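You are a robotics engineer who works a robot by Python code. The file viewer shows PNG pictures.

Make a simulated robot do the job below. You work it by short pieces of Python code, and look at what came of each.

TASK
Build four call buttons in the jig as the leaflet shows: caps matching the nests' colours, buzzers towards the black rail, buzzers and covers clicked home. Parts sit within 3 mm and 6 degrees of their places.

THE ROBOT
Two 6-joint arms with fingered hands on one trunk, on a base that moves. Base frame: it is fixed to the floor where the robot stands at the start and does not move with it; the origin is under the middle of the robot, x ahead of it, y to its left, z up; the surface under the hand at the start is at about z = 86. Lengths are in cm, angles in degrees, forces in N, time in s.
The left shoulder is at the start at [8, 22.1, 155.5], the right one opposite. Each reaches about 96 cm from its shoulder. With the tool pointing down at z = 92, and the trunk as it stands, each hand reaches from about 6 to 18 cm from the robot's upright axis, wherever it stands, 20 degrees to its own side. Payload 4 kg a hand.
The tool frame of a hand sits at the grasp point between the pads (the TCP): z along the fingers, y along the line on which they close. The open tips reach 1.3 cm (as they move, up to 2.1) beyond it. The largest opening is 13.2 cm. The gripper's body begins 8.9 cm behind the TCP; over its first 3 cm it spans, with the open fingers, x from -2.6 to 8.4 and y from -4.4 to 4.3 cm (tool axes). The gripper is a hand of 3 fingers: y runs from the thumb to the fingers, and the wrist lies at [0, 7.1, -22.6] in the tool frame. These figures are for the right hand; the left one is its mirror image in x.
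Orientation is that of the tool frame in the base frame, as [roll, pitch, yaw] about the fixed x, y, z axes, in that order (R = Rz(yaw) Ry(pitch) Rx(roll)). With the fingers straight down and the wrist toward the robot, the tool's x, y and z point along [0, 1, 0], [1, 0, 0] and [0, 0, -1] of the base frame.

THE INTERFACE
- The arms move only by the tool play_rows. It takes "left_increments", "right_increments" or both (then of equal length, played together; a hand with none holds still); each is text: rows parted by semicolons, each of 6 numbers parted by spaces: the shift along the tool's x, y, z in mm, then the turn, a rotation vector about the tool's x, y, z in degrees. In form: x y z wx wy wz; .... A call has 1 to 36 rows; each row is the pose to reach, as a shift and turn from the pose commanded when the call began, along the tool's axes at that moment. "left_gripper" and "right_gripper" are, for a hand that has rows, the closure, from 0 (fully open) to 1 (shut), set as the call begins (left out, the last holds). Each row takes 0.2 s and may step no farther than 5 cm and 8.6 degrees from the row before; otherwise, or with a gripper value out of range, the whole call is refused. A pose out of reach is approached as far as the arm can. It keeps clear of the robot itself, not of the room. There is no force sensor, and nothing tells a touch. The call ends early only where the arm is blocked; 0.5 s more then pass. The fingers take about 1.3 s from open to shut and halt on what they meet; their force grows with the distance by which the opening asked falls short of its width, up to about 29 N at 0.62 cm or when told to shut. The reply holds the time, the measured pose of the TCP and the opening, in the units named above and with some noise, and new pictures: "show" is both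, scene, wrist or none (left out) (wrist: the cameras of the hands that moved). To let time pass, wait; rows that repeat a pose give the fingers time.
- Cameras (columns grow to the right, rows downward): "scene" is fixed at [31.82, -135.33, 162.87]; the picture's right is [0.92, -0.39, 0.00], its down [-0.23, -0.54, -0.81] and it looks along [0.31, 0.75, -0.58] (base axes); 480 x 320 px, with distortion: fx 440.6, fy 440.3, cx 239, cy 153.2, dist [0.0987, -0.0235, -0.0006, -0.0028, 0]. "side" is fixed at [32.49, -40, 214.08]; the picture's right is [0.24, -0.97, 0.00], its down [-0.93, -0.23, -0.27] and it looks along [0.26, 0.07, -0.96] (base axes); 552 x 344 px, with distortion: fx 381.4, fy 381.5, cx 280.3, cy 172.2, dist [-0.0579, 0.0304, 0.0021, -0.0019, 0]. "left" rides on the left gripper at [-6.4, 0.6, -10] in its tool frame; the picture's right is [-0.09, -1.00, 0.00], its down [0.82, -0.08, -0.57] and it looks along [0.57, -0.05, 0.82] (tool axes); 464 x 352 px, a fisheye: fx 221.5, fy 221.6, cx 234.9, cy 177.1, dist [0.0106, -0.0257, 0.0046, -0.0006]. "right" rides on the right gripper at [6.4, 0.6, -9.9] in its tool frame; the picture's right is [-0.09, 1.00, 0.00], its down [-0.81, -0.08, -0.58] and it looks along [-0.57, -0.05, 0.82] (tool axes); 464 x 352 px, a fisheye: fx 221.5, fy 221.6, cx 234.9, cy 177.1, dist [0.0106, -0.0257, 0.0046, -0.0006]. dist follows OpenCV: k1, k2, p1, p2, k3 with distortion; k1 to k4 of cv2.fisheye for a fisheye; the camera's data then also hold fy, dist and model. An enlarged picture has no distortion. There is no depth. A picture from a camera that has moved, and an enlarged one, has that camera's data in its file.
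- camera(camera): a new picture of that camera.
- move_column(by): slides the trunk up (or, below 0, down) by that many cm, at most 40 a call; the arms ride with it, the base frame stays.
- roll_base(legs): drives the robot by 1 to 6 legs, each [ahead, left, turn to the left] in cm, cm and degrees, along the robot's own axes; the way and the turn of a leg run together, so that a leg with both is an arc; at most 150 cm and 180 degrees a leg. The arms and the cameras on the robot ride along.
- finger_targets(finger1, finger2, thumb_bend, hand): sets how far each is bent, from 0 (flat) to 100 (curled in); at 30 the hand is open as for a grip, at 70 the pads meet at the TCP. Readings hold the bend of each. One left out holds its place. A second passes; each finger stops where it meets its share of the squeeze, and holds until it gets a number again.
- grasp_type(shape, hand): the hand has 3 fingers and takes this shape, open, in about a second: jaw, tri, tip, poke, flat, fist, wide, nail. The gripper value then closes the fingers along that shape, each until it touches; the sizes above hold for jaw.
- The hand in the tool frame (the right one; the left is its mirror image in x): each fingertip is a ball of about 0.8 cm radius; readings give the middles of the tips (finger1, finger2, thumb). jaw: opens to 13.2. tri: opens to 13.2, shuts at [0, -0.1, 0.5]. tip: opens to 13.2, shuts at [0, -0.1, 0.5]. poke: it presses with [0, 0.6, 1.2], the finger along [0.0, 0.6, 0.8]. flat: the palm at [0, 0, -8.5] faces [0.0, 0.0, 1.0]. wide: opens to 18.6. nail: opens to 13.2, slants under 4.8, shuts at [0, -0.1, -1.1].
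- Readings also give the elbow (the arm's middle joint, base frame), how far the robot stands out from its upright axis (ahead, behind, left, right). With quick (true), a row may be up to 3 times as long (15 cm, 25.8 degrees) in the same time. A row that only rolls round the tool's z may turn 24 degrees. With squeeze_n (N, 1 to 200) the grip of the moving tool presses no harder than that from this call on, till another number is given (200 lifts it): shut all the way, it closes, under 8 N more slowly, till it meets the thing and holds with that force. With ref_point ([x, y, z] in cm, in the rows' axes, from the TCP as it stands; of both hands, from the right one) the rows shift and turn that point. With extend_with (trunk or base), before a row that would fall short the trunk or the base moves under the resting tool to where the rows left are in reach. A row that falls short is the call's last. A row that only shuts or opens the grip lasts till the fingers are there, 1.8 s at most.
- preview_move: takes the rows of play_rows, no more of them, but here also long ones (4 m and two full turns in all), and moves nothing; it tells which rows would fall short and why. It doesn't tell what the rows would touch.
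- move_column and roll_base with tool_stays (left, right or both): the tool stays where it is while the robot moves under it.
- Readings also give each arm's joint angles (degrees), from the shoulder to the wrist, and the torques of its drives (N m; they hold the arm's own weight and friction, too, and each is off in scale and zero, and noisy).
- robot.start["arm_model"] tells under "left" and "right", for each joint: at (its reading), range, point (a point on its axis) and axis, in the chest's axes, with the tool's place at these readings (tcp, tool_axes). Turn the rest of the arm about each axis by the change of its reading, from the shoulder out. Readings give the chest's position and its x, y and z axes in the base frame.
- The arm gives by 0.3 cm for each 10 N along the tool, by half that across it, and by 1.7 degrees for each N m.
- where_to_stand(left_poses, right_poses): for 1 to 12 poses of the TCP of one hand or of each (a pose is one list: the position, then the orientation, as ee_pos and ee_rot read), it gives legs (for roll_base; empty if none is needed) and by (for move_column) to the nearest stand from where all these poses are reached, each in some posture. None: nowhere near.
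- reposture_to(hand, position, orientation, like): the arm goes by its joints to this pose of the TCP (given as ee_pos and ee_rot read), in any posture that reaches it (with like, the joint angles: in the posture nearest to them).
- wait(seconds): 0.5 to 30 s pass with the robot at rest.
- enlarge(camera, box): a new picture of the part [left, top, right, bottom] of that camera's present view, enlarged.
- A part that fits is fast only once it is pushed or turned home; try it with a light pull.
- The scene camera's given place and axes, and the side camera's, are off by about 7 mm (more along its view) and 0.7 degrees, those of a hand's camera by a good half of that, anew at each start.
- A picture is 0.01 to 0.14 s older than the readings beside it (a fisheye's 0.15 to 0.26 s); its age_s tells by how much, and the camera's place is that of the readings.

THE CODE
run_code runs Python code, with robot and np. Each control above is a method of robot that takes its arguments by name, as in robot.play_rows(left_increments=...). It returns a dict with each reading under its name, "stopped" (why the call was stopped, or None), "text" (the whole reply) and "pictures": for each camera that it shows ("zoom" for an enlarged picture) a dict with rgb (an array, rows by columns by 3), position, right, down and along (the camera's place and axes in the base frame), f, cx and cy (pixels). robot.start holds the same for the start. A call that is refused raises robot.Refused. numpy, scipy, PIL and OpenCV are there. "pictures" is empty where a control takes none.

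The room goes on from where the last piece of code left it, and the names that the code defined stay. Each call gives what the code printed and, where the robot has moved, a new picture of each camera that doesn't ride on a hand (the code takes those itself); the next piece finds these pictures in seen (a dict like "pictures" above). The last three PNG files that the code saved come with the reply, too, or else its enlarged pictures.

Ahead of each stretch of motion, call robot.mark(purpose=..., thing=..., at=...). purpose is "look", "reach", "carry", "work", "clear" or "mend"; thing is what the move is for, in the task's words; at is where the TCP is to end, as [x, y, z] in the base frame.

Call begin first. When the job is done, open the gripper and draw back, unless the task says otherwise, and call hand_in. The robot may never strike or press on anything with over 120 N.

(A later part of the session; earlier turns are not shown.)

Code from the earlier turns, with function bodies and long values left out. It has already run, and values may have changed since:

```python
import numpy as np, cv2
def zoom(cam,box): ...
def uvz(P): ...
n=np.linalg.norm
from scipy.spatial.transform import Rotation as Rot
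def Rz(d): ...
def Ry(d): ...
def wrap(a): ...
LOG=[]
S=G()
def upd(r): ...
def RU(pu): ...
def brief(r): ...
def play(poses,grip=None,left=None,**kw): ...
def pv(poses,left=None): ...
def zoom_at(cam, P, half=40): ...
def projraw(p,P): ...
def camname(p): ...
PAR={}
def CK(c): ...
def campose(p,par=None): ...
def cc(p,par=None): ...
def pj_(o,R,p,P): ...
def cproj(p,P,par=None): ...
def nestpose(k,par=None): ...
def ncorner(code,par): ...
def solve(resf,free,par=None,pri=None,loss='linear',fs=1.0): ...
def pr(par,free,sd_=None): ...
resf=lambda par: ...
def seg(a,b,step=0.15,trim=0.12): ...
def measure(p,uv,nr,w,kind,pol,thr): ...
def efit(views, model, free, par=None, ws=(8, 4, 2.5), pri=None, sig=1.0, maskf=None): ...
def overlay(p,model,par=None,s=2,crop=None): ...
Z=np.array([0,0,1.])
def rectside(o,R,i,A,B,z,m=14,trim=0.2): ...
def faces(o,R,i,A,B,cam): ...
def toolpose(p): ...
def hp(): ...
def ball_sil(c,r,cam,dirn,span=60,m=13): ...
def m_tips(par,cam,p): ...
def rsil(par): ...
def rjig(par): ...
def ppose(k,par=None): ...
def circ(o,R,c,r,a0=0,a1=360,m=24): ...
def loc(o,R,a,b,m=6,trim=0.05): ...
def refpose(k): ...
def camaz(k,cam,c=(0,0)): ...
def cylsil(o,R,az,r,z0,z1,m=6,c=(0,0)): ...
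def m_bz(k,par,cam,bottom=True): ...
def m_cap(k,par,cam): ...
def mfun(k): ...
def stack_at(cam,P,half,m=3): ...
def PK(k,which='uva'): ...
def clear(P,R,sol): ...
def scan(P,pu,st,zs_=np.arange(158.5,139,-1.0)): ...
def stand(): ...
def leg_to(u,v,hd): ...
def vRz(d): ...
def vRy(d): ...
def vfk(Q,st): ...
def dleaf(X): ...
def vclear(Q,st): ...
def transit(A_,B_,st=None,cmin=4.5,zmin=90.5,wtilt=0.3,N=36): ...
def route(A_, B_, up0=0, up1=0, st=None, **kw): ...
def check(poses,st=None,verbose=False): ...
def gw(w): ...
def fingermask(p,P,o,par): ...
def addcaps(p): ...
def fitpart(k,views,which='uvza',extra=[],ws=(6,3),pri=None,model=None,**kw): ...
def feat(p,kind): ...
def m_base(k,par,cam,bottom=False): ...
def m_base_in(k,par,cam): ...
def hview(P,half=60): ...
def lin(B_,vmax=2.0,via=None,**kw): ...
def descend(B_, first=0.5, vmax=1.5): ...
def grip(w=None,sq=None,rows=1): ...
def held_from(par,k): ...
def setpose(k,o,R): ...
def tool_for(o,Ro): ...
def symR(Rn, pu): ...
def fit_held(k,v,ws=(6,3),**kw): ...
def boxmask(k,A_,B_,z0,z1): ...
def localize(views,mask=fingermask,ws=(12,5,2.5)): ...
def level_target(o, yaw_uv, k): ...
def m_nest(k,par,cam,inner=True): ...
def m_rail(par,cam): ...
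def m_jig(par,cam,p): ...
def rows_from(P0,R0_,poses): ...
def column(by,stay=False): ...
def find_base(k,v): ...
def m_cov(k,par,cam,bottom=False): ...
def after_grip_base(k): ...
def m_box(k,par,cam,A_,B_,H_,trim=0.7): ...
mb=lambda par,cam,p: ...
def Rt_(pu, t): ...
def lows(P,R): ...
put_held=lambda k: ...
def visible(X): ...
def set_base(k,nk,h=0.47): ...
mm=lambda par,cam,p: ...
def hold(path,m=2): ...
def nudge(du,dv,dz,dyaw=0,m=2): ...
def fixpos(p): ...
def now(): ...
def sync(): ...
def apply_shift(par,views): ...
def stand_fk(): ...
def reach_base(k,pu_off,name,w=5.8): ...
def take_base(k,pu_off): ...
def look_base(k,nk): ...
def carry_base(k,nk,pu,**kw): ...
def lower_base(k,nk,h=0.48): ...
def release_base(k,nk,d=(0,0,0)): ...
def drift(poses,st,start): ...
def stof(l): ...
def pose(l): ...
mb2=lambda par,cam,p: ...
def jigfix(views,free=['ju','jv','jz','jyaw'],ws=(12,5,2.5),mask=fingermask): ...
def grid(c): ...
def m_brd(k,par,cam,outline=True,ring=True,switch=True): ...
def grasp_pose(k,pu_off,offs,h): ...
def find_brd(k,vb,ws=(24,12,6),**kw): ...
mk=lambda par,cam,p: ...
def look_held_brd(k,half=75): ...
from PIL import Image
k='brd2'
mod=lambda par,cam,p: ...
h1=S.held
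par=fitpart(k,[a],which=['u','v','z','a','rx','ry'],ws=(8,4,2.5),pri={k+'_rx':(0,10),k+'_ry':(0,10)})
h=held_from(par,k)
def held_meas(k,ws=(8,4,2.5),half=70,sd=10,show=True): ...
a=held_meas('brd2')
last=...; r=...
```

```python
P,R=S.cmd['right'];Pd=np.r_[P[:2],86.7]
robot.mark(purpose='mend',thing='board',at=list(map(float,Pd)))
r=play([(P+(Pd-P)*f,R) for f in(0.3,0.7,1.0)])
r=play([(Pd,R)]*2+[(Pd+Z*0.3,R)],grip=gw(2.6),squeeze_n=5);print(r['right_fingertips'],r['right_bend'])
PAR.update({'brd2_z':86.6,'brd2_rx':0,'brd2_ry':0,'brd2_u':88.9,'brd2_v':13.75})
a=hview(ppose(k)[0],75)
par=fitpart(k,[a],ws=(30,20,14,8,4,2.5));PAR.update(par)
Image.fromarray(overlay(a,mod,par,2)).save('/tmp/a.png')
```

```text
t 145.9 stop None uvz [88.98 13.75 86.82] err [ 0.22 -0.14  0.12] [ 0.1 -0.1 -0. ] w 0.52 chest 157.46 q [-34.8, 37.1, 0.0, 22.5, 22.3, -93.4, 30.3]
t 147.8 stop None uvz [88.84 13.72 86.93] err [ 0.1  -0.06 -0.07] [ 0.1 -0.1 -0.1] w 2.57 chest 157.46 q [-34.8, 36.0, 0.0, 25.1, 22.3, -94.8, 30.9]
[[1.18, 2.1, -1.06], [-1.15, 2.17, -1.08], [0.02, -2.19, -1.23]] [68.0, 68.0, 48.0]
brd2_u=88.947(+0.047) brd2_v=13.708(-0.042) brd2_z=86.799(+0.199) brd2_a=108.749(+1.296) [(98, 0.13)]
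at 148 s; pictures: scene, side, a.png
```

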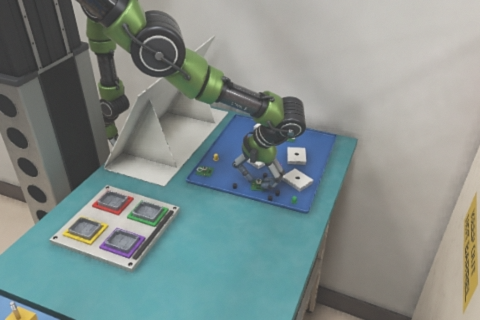

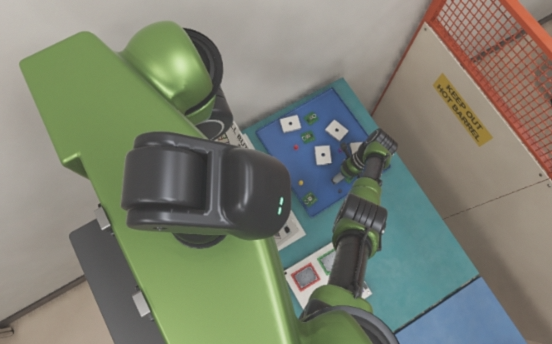

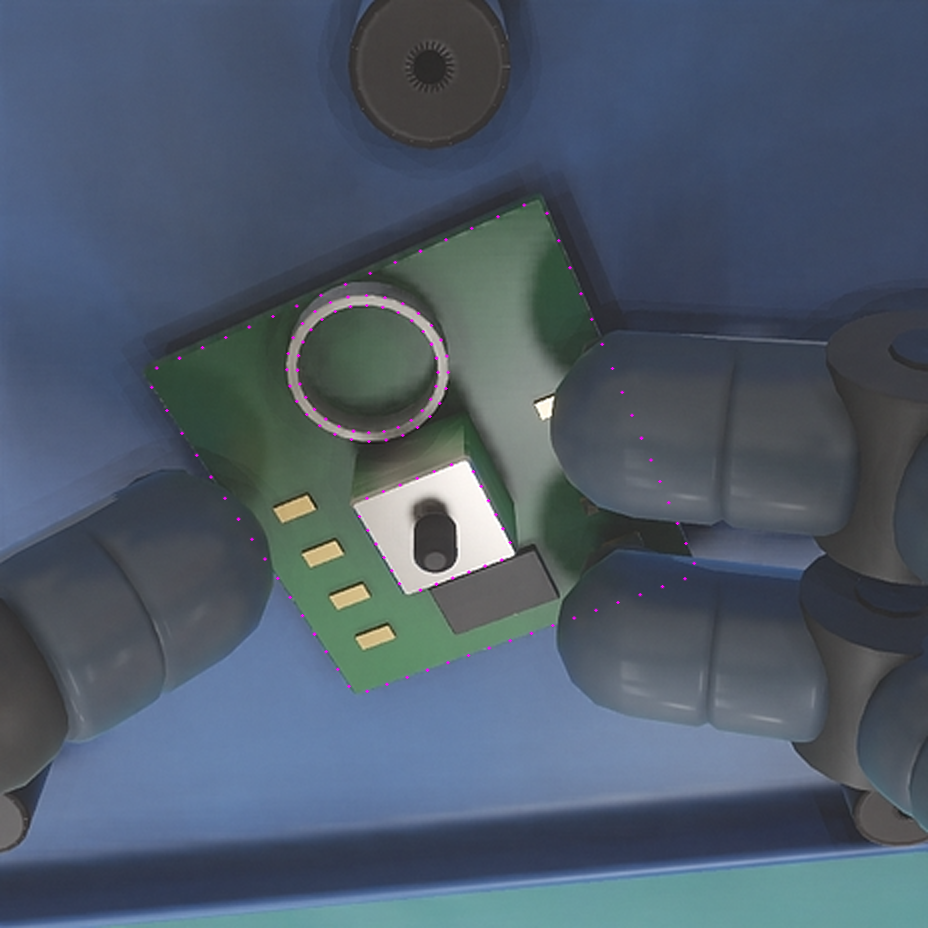

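```python
def pinch_frame(D,fing=1,zt=0.40,zf=0.48):
    # tool-frame pinch centre and axes: ey from finger to thumb, ez up (against tool z)
    sx=1.2 if fing==1 else -1.2;y0=np.sqrt(D*D-1.44)/2
    T=np.array([0,-y0,zt]);F=np.array([sx,y0,zf]);ey=(T-F)/n(T-F);ez=np.array([0,0,-1.]);ez-=ez@ey*ey;ez/=n(ez)
    return (T+F)/2,np.stack([np.cross(ey,ez),ey,ez],1),y0
def brd_grip(case,tau=6,x0=0.1,h=0.93,D=2.62):
    # returns part pose in the tool frame (o,R)
    fing={'A':1,'B':2,'A2':2,'B2':1}[case];C,Rp,y0=pinch_frame(D,fing)
    if case[0]=='B': Rp=Rp@Rz(180)
    Rp=Rp@Ry(-tau if len(case)==1 else tau)
    return C-Rp@np.array([x0,0,h]),Rp
def tool_for(o,Rk,held): R=Rk@held[1].T;return o-R@held[0],R
def psi_of(R): return wrap(np.degrees(np.arctan2(R[1,1],R[0,1]))+45.7)
PAR['brd2_z']=86.6
G=brd_grip('A');B=tool_for(*ppose('brd2'),G);print(uvz(B[0]),psi_of(B[1]))
for t in [(1.2,1.6,.48),(-1.2,.96,.48),(0,-1.6,.4)]: print((G[1].T@(np.array(t)-G[0])).round(2))
check([B,(B[0]+Z*1.1,B[1])],verbose=True)
for nk,cases in [('green','A'),('red','A'),('purple','B'),('yellow','B'),('purple','B2'),('yellow','B2'),('green','A2'),('red','A2')]:
    o_,R_=nestpose(nk);Bp=tool_for(o_+Z*1.2,R_,brd_grip(cases));print(nk,cases,round(psi_of(Bp[1])),end=' ');check([Bp])
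```

```text
[88.79845581 13.2508185  88.01479651] -8.248489162134831
[-0.1  -1.7   0.96]
[-1.93 -0.03  1.1 ]
[0.3 1.7 0.9]
0 [88.8 13.3 88. ] [-36.  29.  40.  22. -98.  44.] c10.0 w25.0 s18.9 low85.5 tilt6
1 [88.8 13.3 89.1] [ -36.   28.   44.   22. -101.   45.] c9.6 w25.0 s18.6 low86.6 tilt6
2 rows; leaflet 9.6 wall 25.0 self 18.6 jmargin 14.2 J4min 40 low 85.5 tilt 6 dq 5
green A -117 1 rows; leaflet 11.1 wall 50.6 self 6.9 jmargin 33.2 J4min 111 low 87.5 tilt 6 dq 0
red A -117 1 rows; leaflet 6.7 wall 50.6 self 11.9 jmargin 19.9 J4min 115 low 87.5 tilt 6 dq 0
purple B 117 1 rows; leaflet 10.8 wall 54.8 self 7.2 jmargin 33.3 J4min 110 low 87.5 tilt 6 dq 0
yellow B 117 1 rows; leaflet 10.4 wall 54.8 self 12.4 jmargin 20.2 J4min 115 low 87.5 tilt 6 dq 0
purple B2 63 1 rows; leaflet 11.8 wall 54.8 self 6.2 jmargin 15.0 J4min 109 low 87.5 tilt 6 dq 0
yellow B2 63 1 rows; leaflet 10.0 wall 54.8 self 10.1 jmargin 15.9 J4min 114 low 87.5 tilt 6 dq 0
green A2 -63 1 rows; leaflet 10.4 wall 50.6 self 5.9 jmargin 27.7 J4min 109 low 87.5 tilt 6 dq 0
red A2 -63 1 rows; leaflet 6.4 wall 50.6 self 9.7 jmargin 23.1 J4min 114 low 87.5 tilt 6 dq 0
at 148 s; pictures: none, as the robot has not moved
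```

```python
G=brd_grip('A',h=0.95);B=tool_for(*ppose('brd2'),G)
robot.mark(purpose='mend',thing='board',at=list(map(float,B[0])))
P,R=S.cmd['right']
r=play(lin((B[0]+Z*1.1,B[1]),vmax=1.2,via=[(P+Z*1.0,R)]))
def fing(**kw):
    r=upd(robot.finger_targets(hand='right',**kw));brief(r);print(r['right_fingertips'],r['right_bend']);return r
r=fing(finger1=65,finger2=68.5,thumb_bend=65)
a=hview(ppose(k)[0],75)
par=fitpart(k,[a],ws=(14,8,4,2.5));PAR.update(par)
Image.fromarray(overlay(a,mod,par,2)).save('/tmp/a.png')
b=stack_at('scene',ppose(k)[0]+Z*1.5,22,m=4);Image.fromarray(b['rgb']).resize((960,640),Image.BICUBIC).save('/tmp/b.png')
```

```text
t 149.0 stop None uvz [88.83 13.3  89.02] err [ 0.06  0.02 -0.11] [ 0.  -0.   0.1] w 2.57 chest 157.45 q [-36.4, 28.3, 0.0, 43.4, 22.0, -100.4, 44.8]
t 150.3 stop None uvz [88.85 13.31 89.04] err [ 0.08 -0.   -0.09] [ 0.1 -0.1  0.1] w 1.75 chest 157.45 q [-36.4, 28.3, 0.0, 43.5, 22.0, -100.4, 44.8]
[[1.25, 1.5, -0.84], [-1.17, 1.54, -0.87], [0.02, -1.57, -0.7]] [70.0, 70.0, 57.0]
brd2_u=88.933(-0.014) brd2_v=13.695(-0.013) brd2_z=86.693(+0.093) brd2_a=108.840(+0.091) [(104, 0.13)]
at 150 s; pictures: scene, side, a.png, b.png
```

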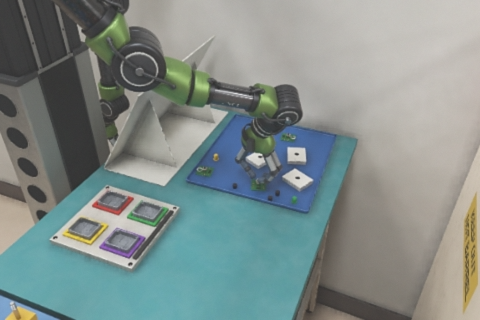

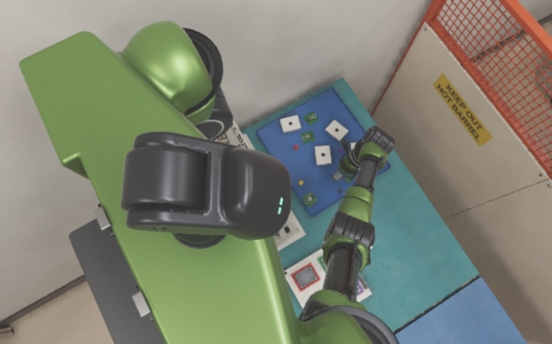

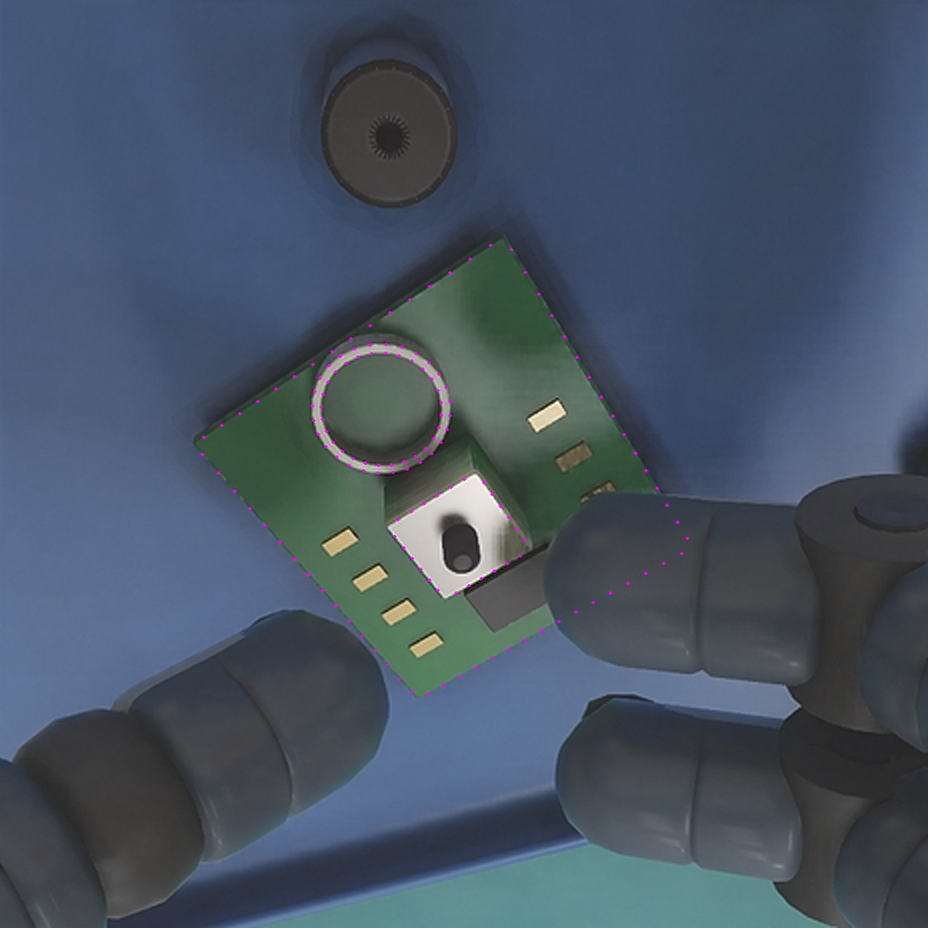

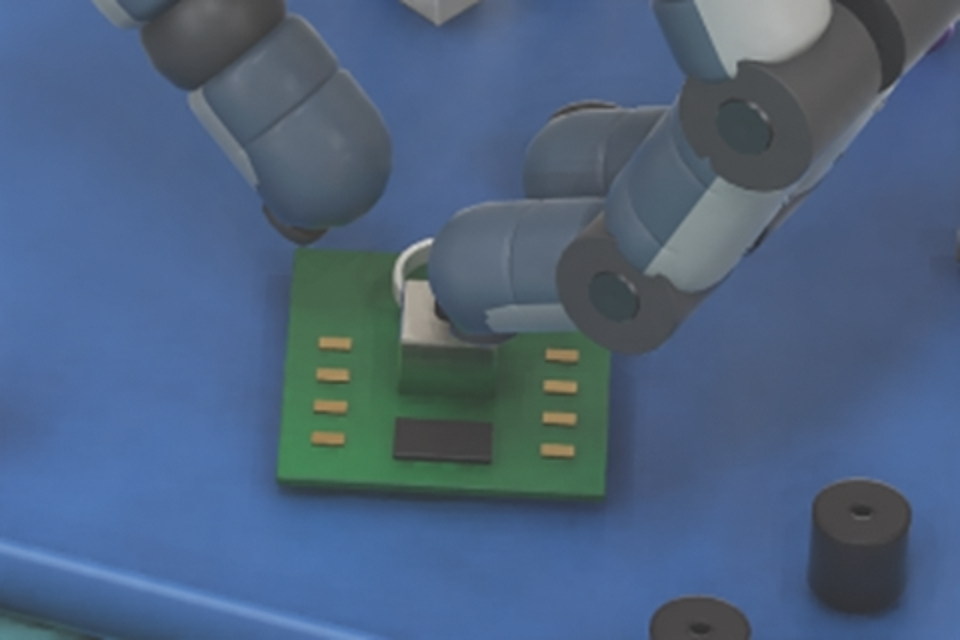

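```python
print(S.r['text'])
r=robot.camera(camera='right');print(r['text'][:1500]);Image.fromarray(r['pictures']['right']['rgb']).resize((928,704),Image.BICUBIC).save('/tmp/a.png')
```

```text
time_s: 150.3
left_ee_pos: [39.93, 3.16, 66.6]
left_ee_rot: [177.8, 0.0, 36.4]
left_width: 13.2
left_shape: jaw
left_bend: [30.0, 30.0, 30.0]
left_fingertips: [[-1.17, 7.3, 0.47], [1.24, 7.43, 0.49], [0.02, -7.46, 0.44]]
left_joint angles: [-7.9, -31.5, 0.0, 30.7, -0.2, -37.0, 0.0]
left_joint torques: [0.1, -6.51, -0.25, -1.8, 0.07, -0.4, 0.0]
left_elbow: [46.0, -5.11, 123.27]
right_ee_pos: [71.58, -54.3, 89.04]
right_ee_rot: [175.7, 4.4, 35.8]
right_width: 1.75
right_shape: fingers
right_bend: [70.0, 70.0, 57.0]
right_fingertips: [[1.25, 1.5, -0.84], [-1.17, 1.54, -0.87], [0.02, -1.57, -0.7]]
right_joint angles: [-36.4, 28.3, 0.0, 43.5, 22.0, -100.4, 44.8]
right_joint torques: [0.32, 15.84, -0.26, 5.97, 0.22, -0.36, 0.03]
right_elbow: [45.24, -52.69, 126.45]
trunk travel left (down, up): [-82.8, 1.2]
robot x, y, heading: [34.38, -28.41, -45.5]
stands out: [56.9, 29.0, 30.3, 32.0]
chest position: [34.75, -28.05, 157.45]
chest axes: [[0.6995, -0.7147, -0.0007], [0.7147, 0.6995, -0.0009], [0.0011, 0.0002, 1.0]]
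taken
at 150 s; pictures: a.png
```

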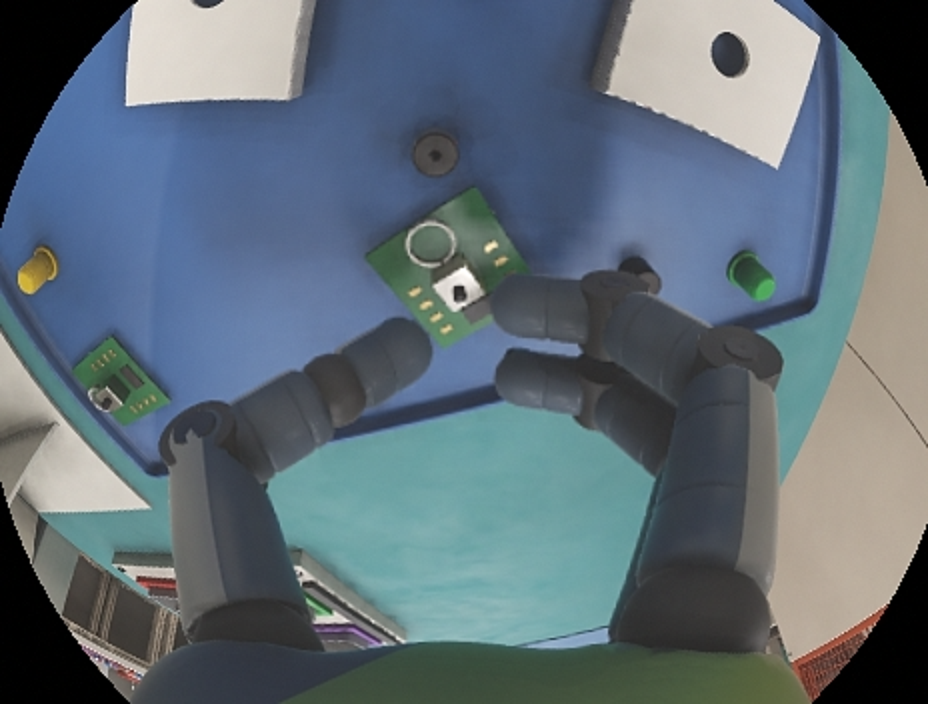

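```python
r=upd(robot.wait(seconds=0.5));print(r['right_fingertips'],r['right_bend'],r['right_width'],r['time_s'])
```

```text
[[1.21, 1.28, -0.62], [-1.21, 1.32, -0.61], [0.07, -1.19, -0.64]] [71.0, 71.0, 60.0] 1.27 150.8
at 151 s; pictures: scene, side
```

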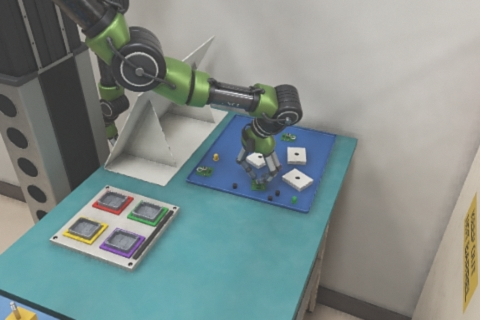

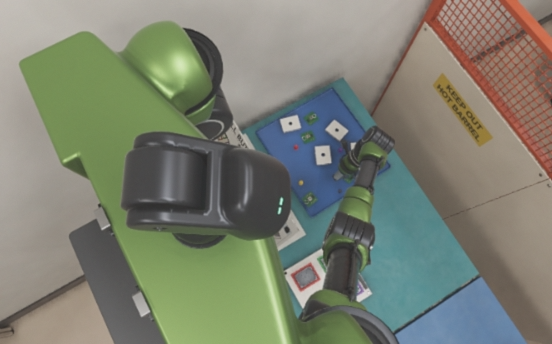

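```python
r=upd(robot.wait(seconds=2.5));print(r['right_fingertips'],r['right_bend'],r['right_width'],r['time_s'])
a=hview(ppose(k)[0],75)
Image.fromarray(overlay(a,mod,PAR,2)).save('/tmp/a.png')
b=stack_at('scene',ppose(k)[0]+Z*1.5,22,m=4);Image.fromarray(b['rgb']).resize((960,640),Image.BICUBIC).save('/tmp/b.png')
```

```text
[[1.28, 0.89, -0.05], [-1.25, 0.45, -0.07], [0.03, -1.59, 0.27]] [71.0, 73.0, 65.0] 1.31 153.3
at 153 s; pictures: scene, side, a.png, b.png
```

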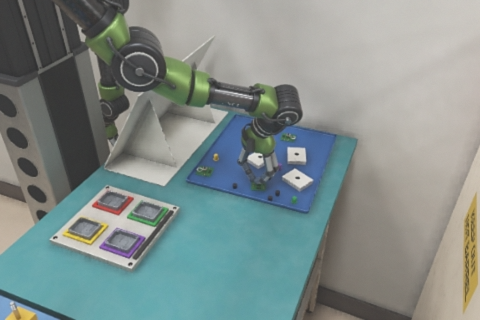

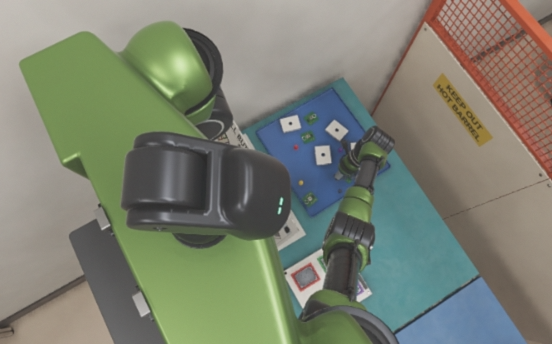

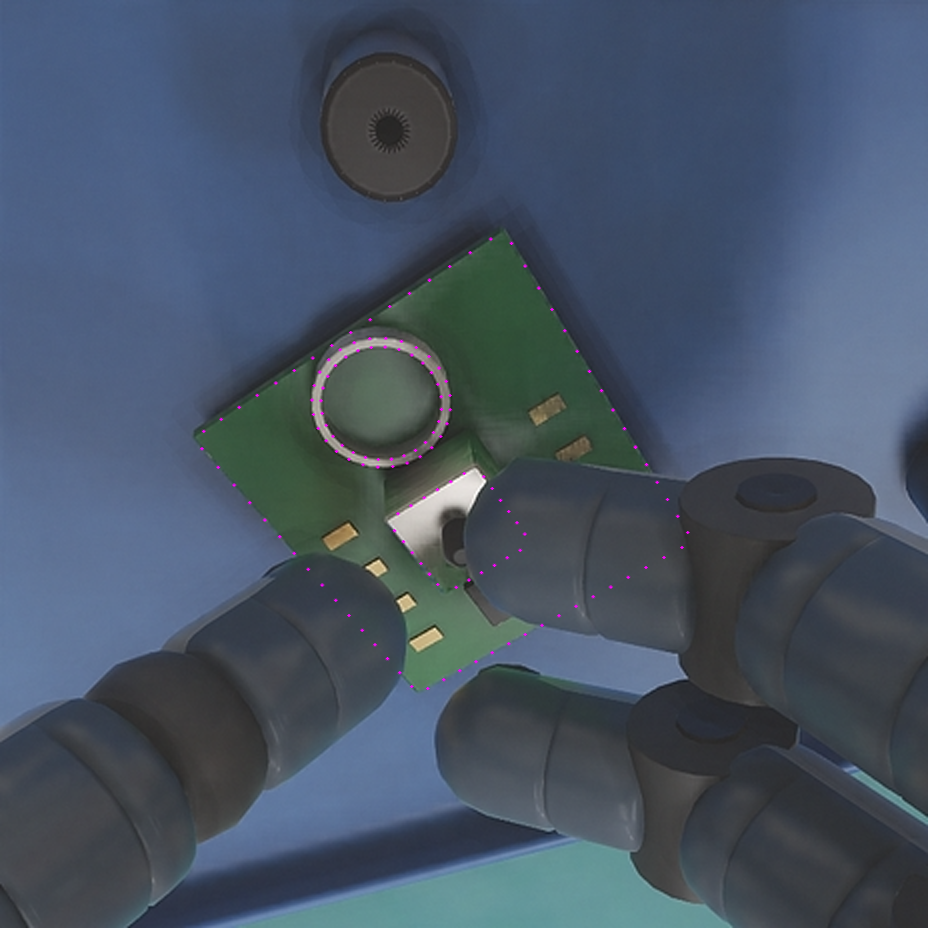

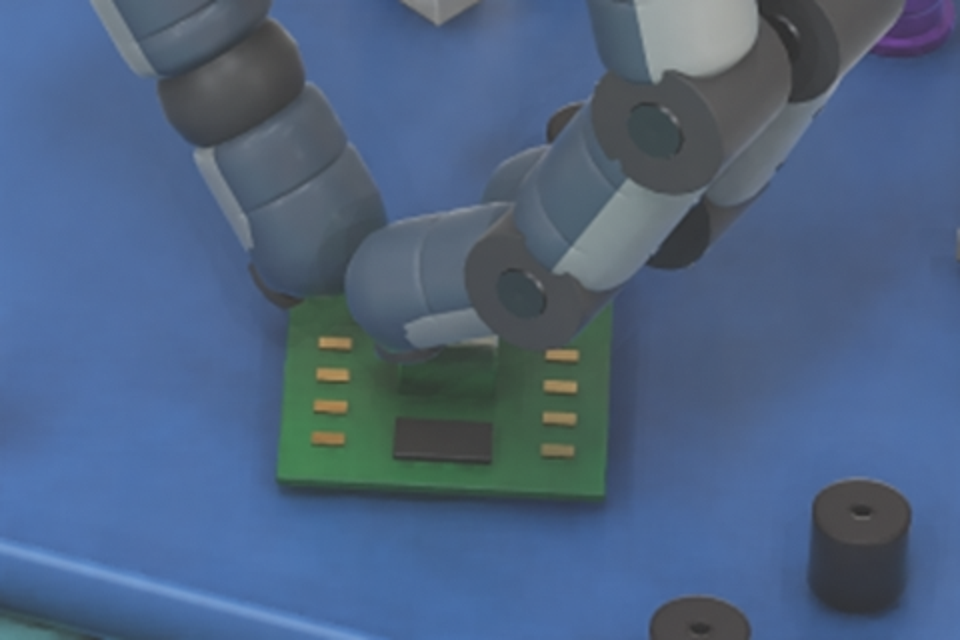

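```python
r=upd(robot.wait(seconds=2.5));print(r['right_fingertips'],r['right_bend'],r['right_width'],r['time_s'])
a=hview(ppose(k)[0],75)
Image.fromarray(overlay(a,mod,PAR,2)).save('/tmp/a.png')
b=stack_at('scene',ppose(k)[0]+Z*1.5,16,m=6);Image.fromarray(b['rgb']).resize((960,640),Image.BICUBIC).save('/tmp/b.png')
```

```text
[[1.16, 1.55, 0.52], [-1.29, 1.07, 0.53], [-0.06, -1.7, 0.42]] [65.0, 68.0, 64.0] 2.03 155.8
at 156 s; pictures: scene, side, a.png, b.png
```

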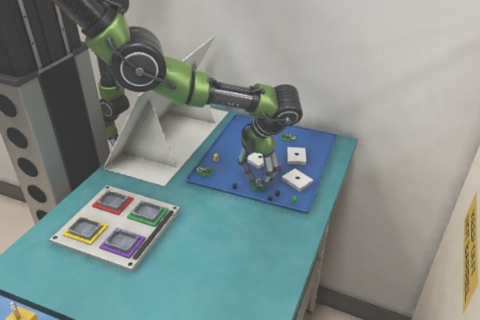

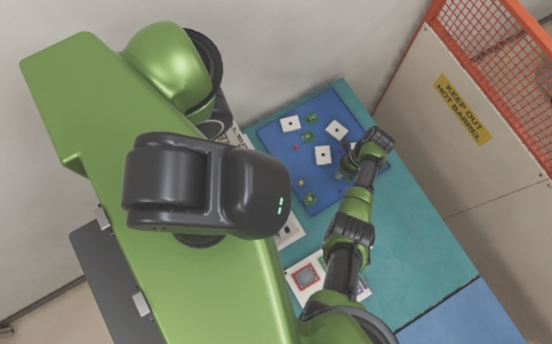

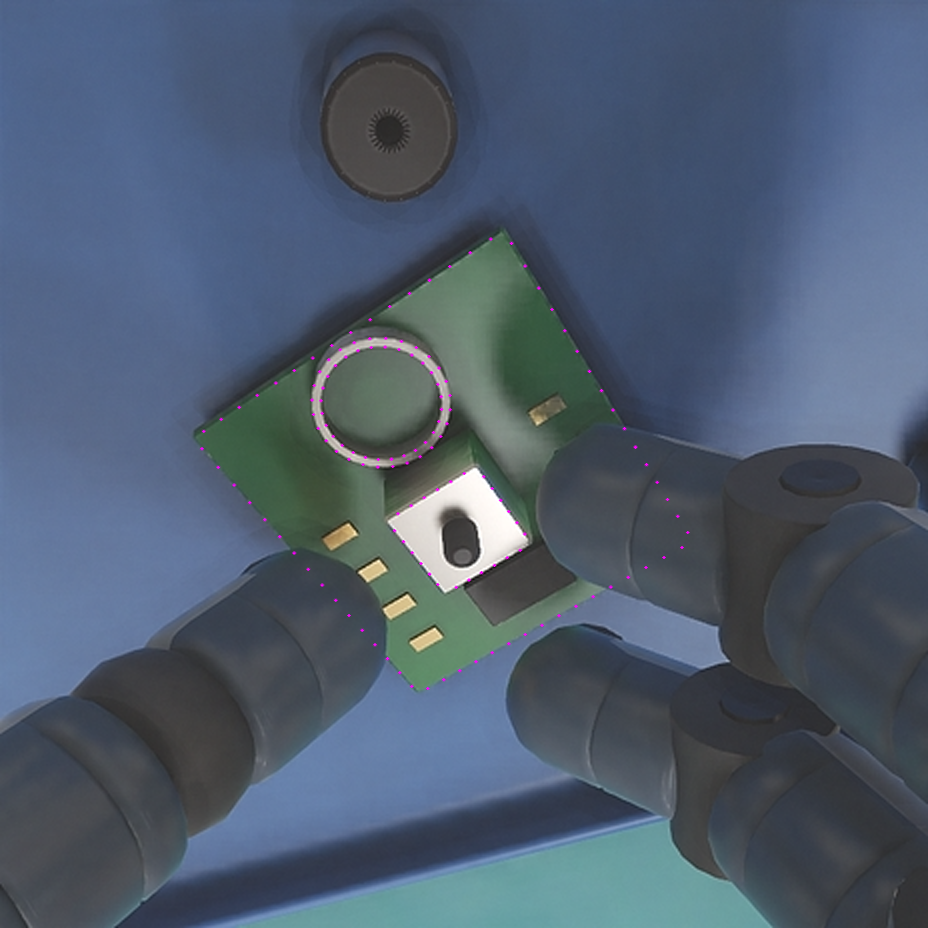

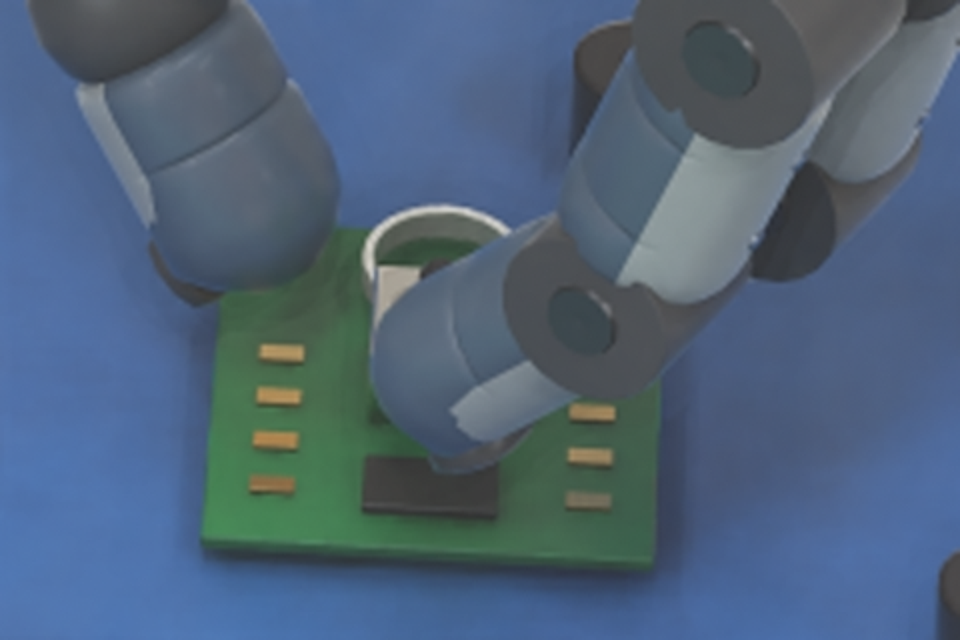

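```python
r=robot.camera(camera='left');p=r['pictures']['left'];Image.fromarray(p['rgb']).resize((928,704),Image.BICUBIC).save('/tmp/a.png')
import glob,os
fs=sorted(glob.glob('/tmp/*.png'),key=os.path.getmtime);print(fs[-30:])
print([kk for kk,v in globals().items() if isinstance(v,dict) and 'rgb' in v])
```

```text
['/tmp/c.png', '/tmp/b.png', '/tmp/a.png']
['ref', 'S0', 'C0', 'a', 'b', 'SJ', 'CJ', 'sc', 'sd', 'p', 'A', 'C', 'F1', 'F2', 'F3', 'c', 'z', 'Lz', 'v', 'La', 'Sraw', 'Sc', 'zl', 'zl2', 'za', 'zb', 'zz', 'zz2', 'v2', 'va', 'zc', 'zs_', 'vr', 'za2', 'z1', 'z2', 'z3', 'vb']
at 156 s; pictures: a.png
```

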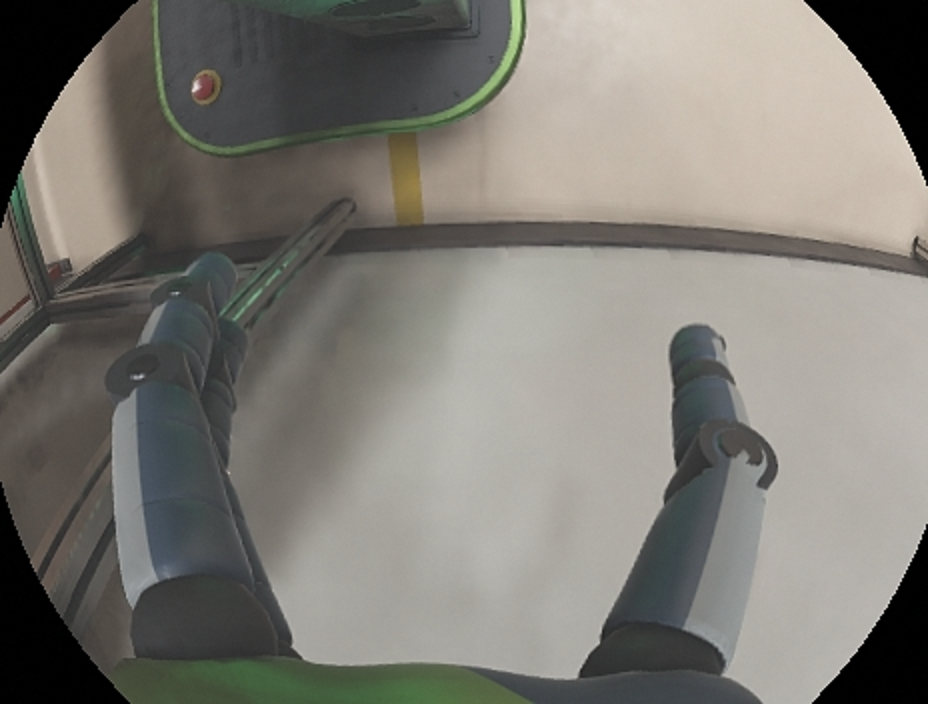

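```python
z=zoom('left',[325,150,375,200]);Image.fromarray(z['rgb']).save('/tmp/a.png')
ims=[]
for nm in ['va','v2','vr','zz','zz2','za2','z1','z2','z3','zc']:
    im=globals()[nm]['rgb'];ims.append(cv2.putText(cv2.resize(im,(400,int(400*im.shape[0]/im.shape[1]))).copy(),nm,(5,20),0,0.7,(255,255,0),2))
ims=[np.pad(i,((0,400-i.shape[0]),(0,0),(0,0))) if i.shape[0]<400 else i[:400] for i in ims]
Image.fromarray(np.vstack([np.hstack(ims[:5]),np.hstack(ims[5:])])).save('/tmp/b.png')
```

```text
at 156 s; pictures: a.png, b.png
```

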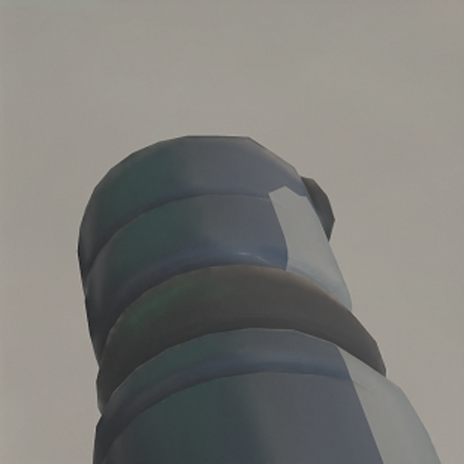

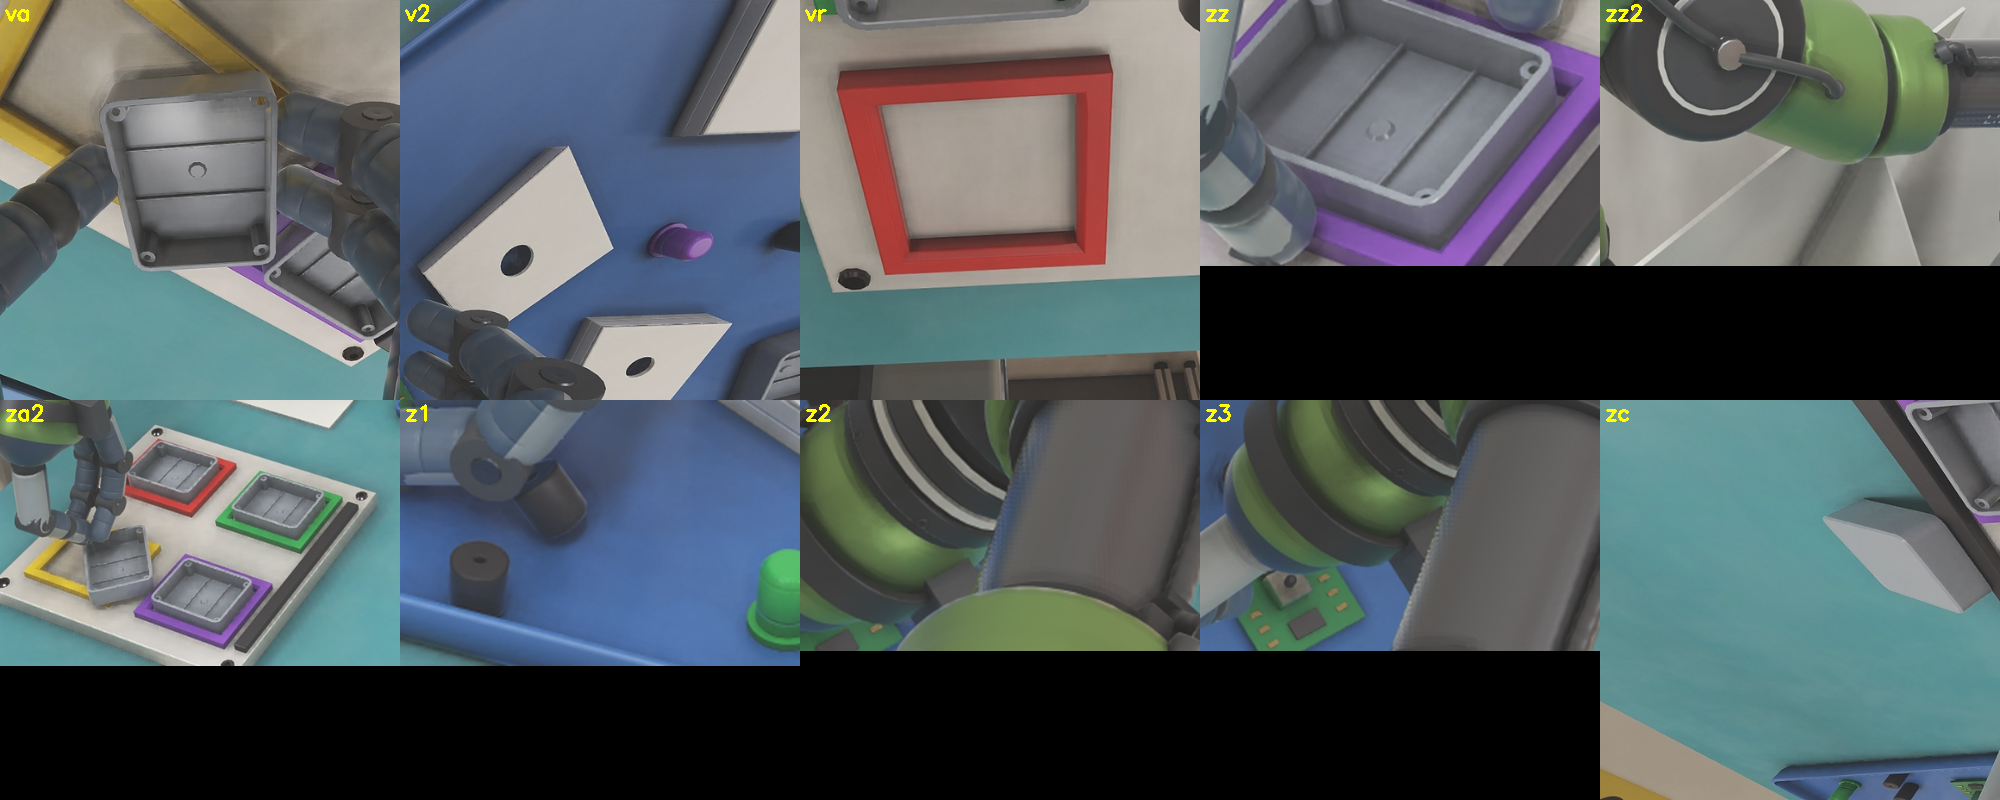

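```python
par=fitpart(k,[a],ws=(6,4,2.5));PAR.update(par)
pinch_frame.__defaults__=(1,0.40,0.51)
G=brd_grip('A',h=0.93);B=tool_for(*ppose('brd2'),G)
Rn=hp()[1];Rc=B[1]@Rn.T@S.cmd['right'][1];print(uvz(B[0]),np.degrees(Rot.from_matrix(B[1]@Rn.T).as_rotvec()))
robot.mark(purpose='mend',thing='board',at=list(map(float,B[0])))
P,R=S.cmd['right']
r=play(hold([(np.r_[P[:2]+(B[0]-P)[:2]*min(1,f*1.6),P[2]+(B[0][2]-P[2])*f],Rc) for f in(0.35,0.75,1.0)],2))
def tips_in(k):
    P,R=now();o,Rk=ppose(k);return [(Rk.T@(P+R@np.array(t)-o)).round(2).tolist() for t in S.r['right_fingertips']]
a=hview(ppose(k)[0],70);par=fitpart(k,[a],ws=(8,4,2.5));PAR.update(par);print(tips_in(k))
Image.fromarray(overlay(a,mod,PAR,2)).save('/tmp/a.png')
b=stack_at('scene',ppose(k)[0]+Z*1.0,16,m=6);Image.fromarray(b['rgb']).resize((960,640),Image.BICUBIC).save('/tmp/b.png')
```

```text
brd2_u=88.932(-0.002) brd2_v=13.696(+0.001) brd2_z=86.692(-0.001) brd2_a=108.714(-0.125) [(103, 0.12)]
[88.77693122 13.23754221 88.11828248] [-0.39174523 -0.61504857  0.13376628]
t 156.9 stop None uvz [89.02 13.35 88.23] err [ 0.25 -0.1   0.11] [-0.1  0.3  0.1] w 1.88 chest 157.61 q [-36.6, 29.3, 0.0, 40.4, 21.5, -98.0, 44.2]
brd2_u=88.986(+0.054) brd2_v=13.719(+0.024) brd2_z=86.437(-0.254) brd2_a=109.294(+0.579) [(90, 0.1)]
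[[-0.13, -1.57, 1.2], [-2.07, -0.01, 1.35], [0.27, 1.77, 1.21]]
at 157 s; pictures: scene, side, a.png, b.png
```

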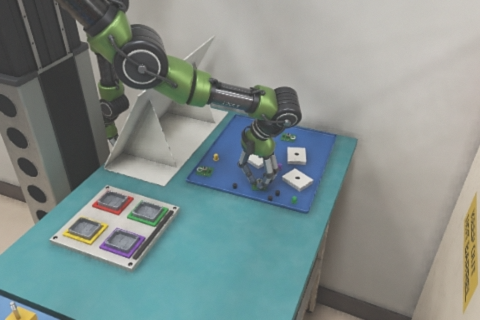

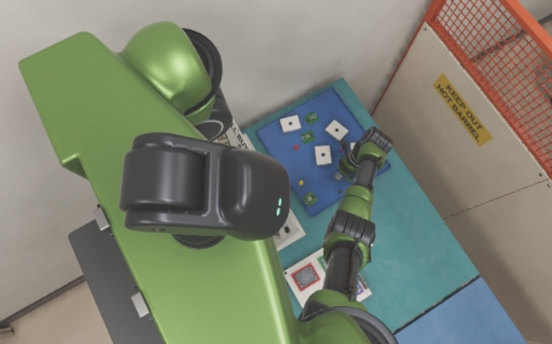

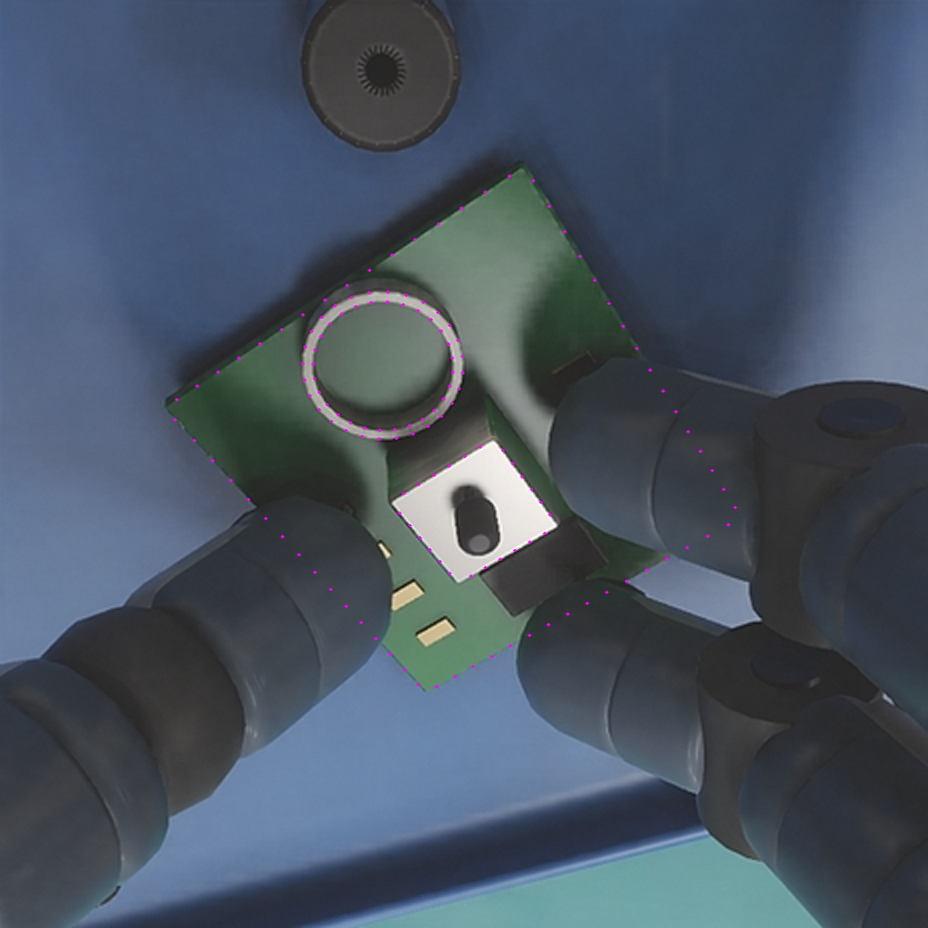

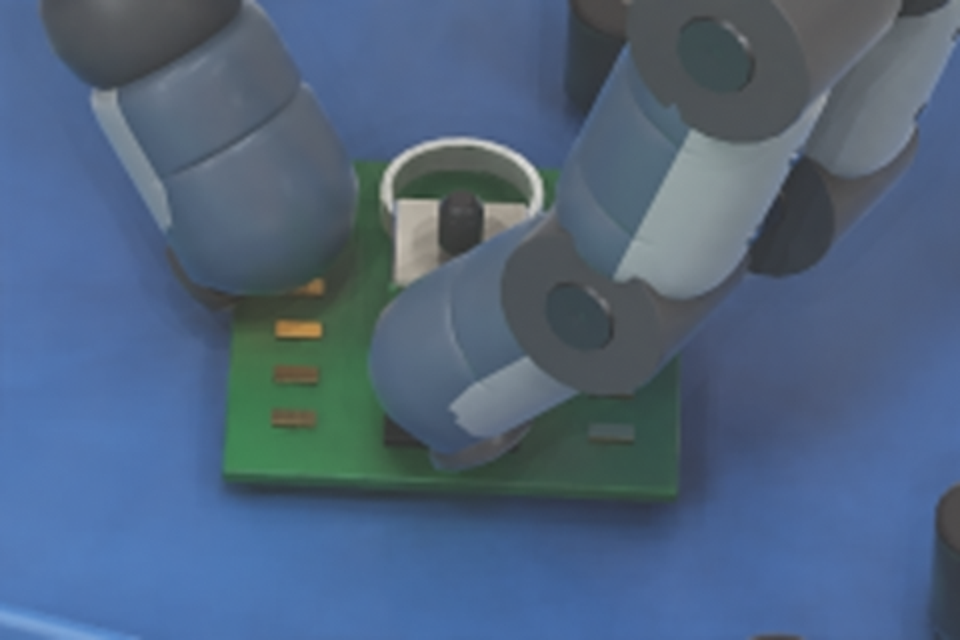

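```python
P,R=S.cmd['right'];ey=ppose(k)[1][:,1]
Bn=(P-Z*0.17-ey*0.1,R);r=play([Bn,Bn]);
a=hview(ppose(k)[0],70);par=fitpart(k,[a],ws=(8,4,2.5));PAR.update(par);print(tips_in(k))
r=fing(finger1=75,thumb_bend=75)
a=hview(ppose(k)[0],70);par=fitpart(k,[a],ws=(8,4,2.5));PAR.update(par);print(tips_in(k))
Image.fromarray(overlay(a,mod,PAR,2)).save('/tmp/a.png')
b=stack_at('scene',ppose(k)[0]+Z*1.0,16,m=6);Image.fromarray(b['rgb']).resize((960,640),Image.BICUBIC).save('/tmp/b.png')
```

```text
t 157.9 stop None uvz [89.07 13.34 88.23] err [ 0.19 -0.09  0.28] [ 0.1  0.1 -0. ] w 1.88 chest 157.61 q [-36.5, 29.4, 0.0, 40.2, 21.6, -97.9, 43.9]
brd2_u=89.160(+0.174) brd2_v=13.746(+0.027) brd2_z=86.273(-0.164) brd2_a=109.334(+0.041) [(92, 0.11)]
[[-0.1, -1.5, 1.2], [-2.04, 0.06, 1.34], [0.3, 1.84, 1.21]]
t 158.9 stop None uvz [89.12 13.29 88.23] err [ 0.18 -0.16  0.28] [0.  0.1 0. ] w 1.47 chest 157.61 q [-36.5, 29.4, 0.0, 40.3, 21.6, -97.9, 43.9]
[[1.19, 1.18, 0.4], [-1.29, 1.07, 0.53], [-0.07, -1.44, 0.4]] [68.0, 68.0, 66.0]
brd2_u=89.132(-0.028) brd2_v=13.751(+0.005) brd2_z=86.246(-0.027) brd2_a=109.448(+0.114) [(91, 0.15)]
[[0.1, -1.21, 1.32], [-2.05, 0.04, 1.37], [0.19, 1.69, 1.19]]
at 159 s; pictures: scene, side, a.png, b.png
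```

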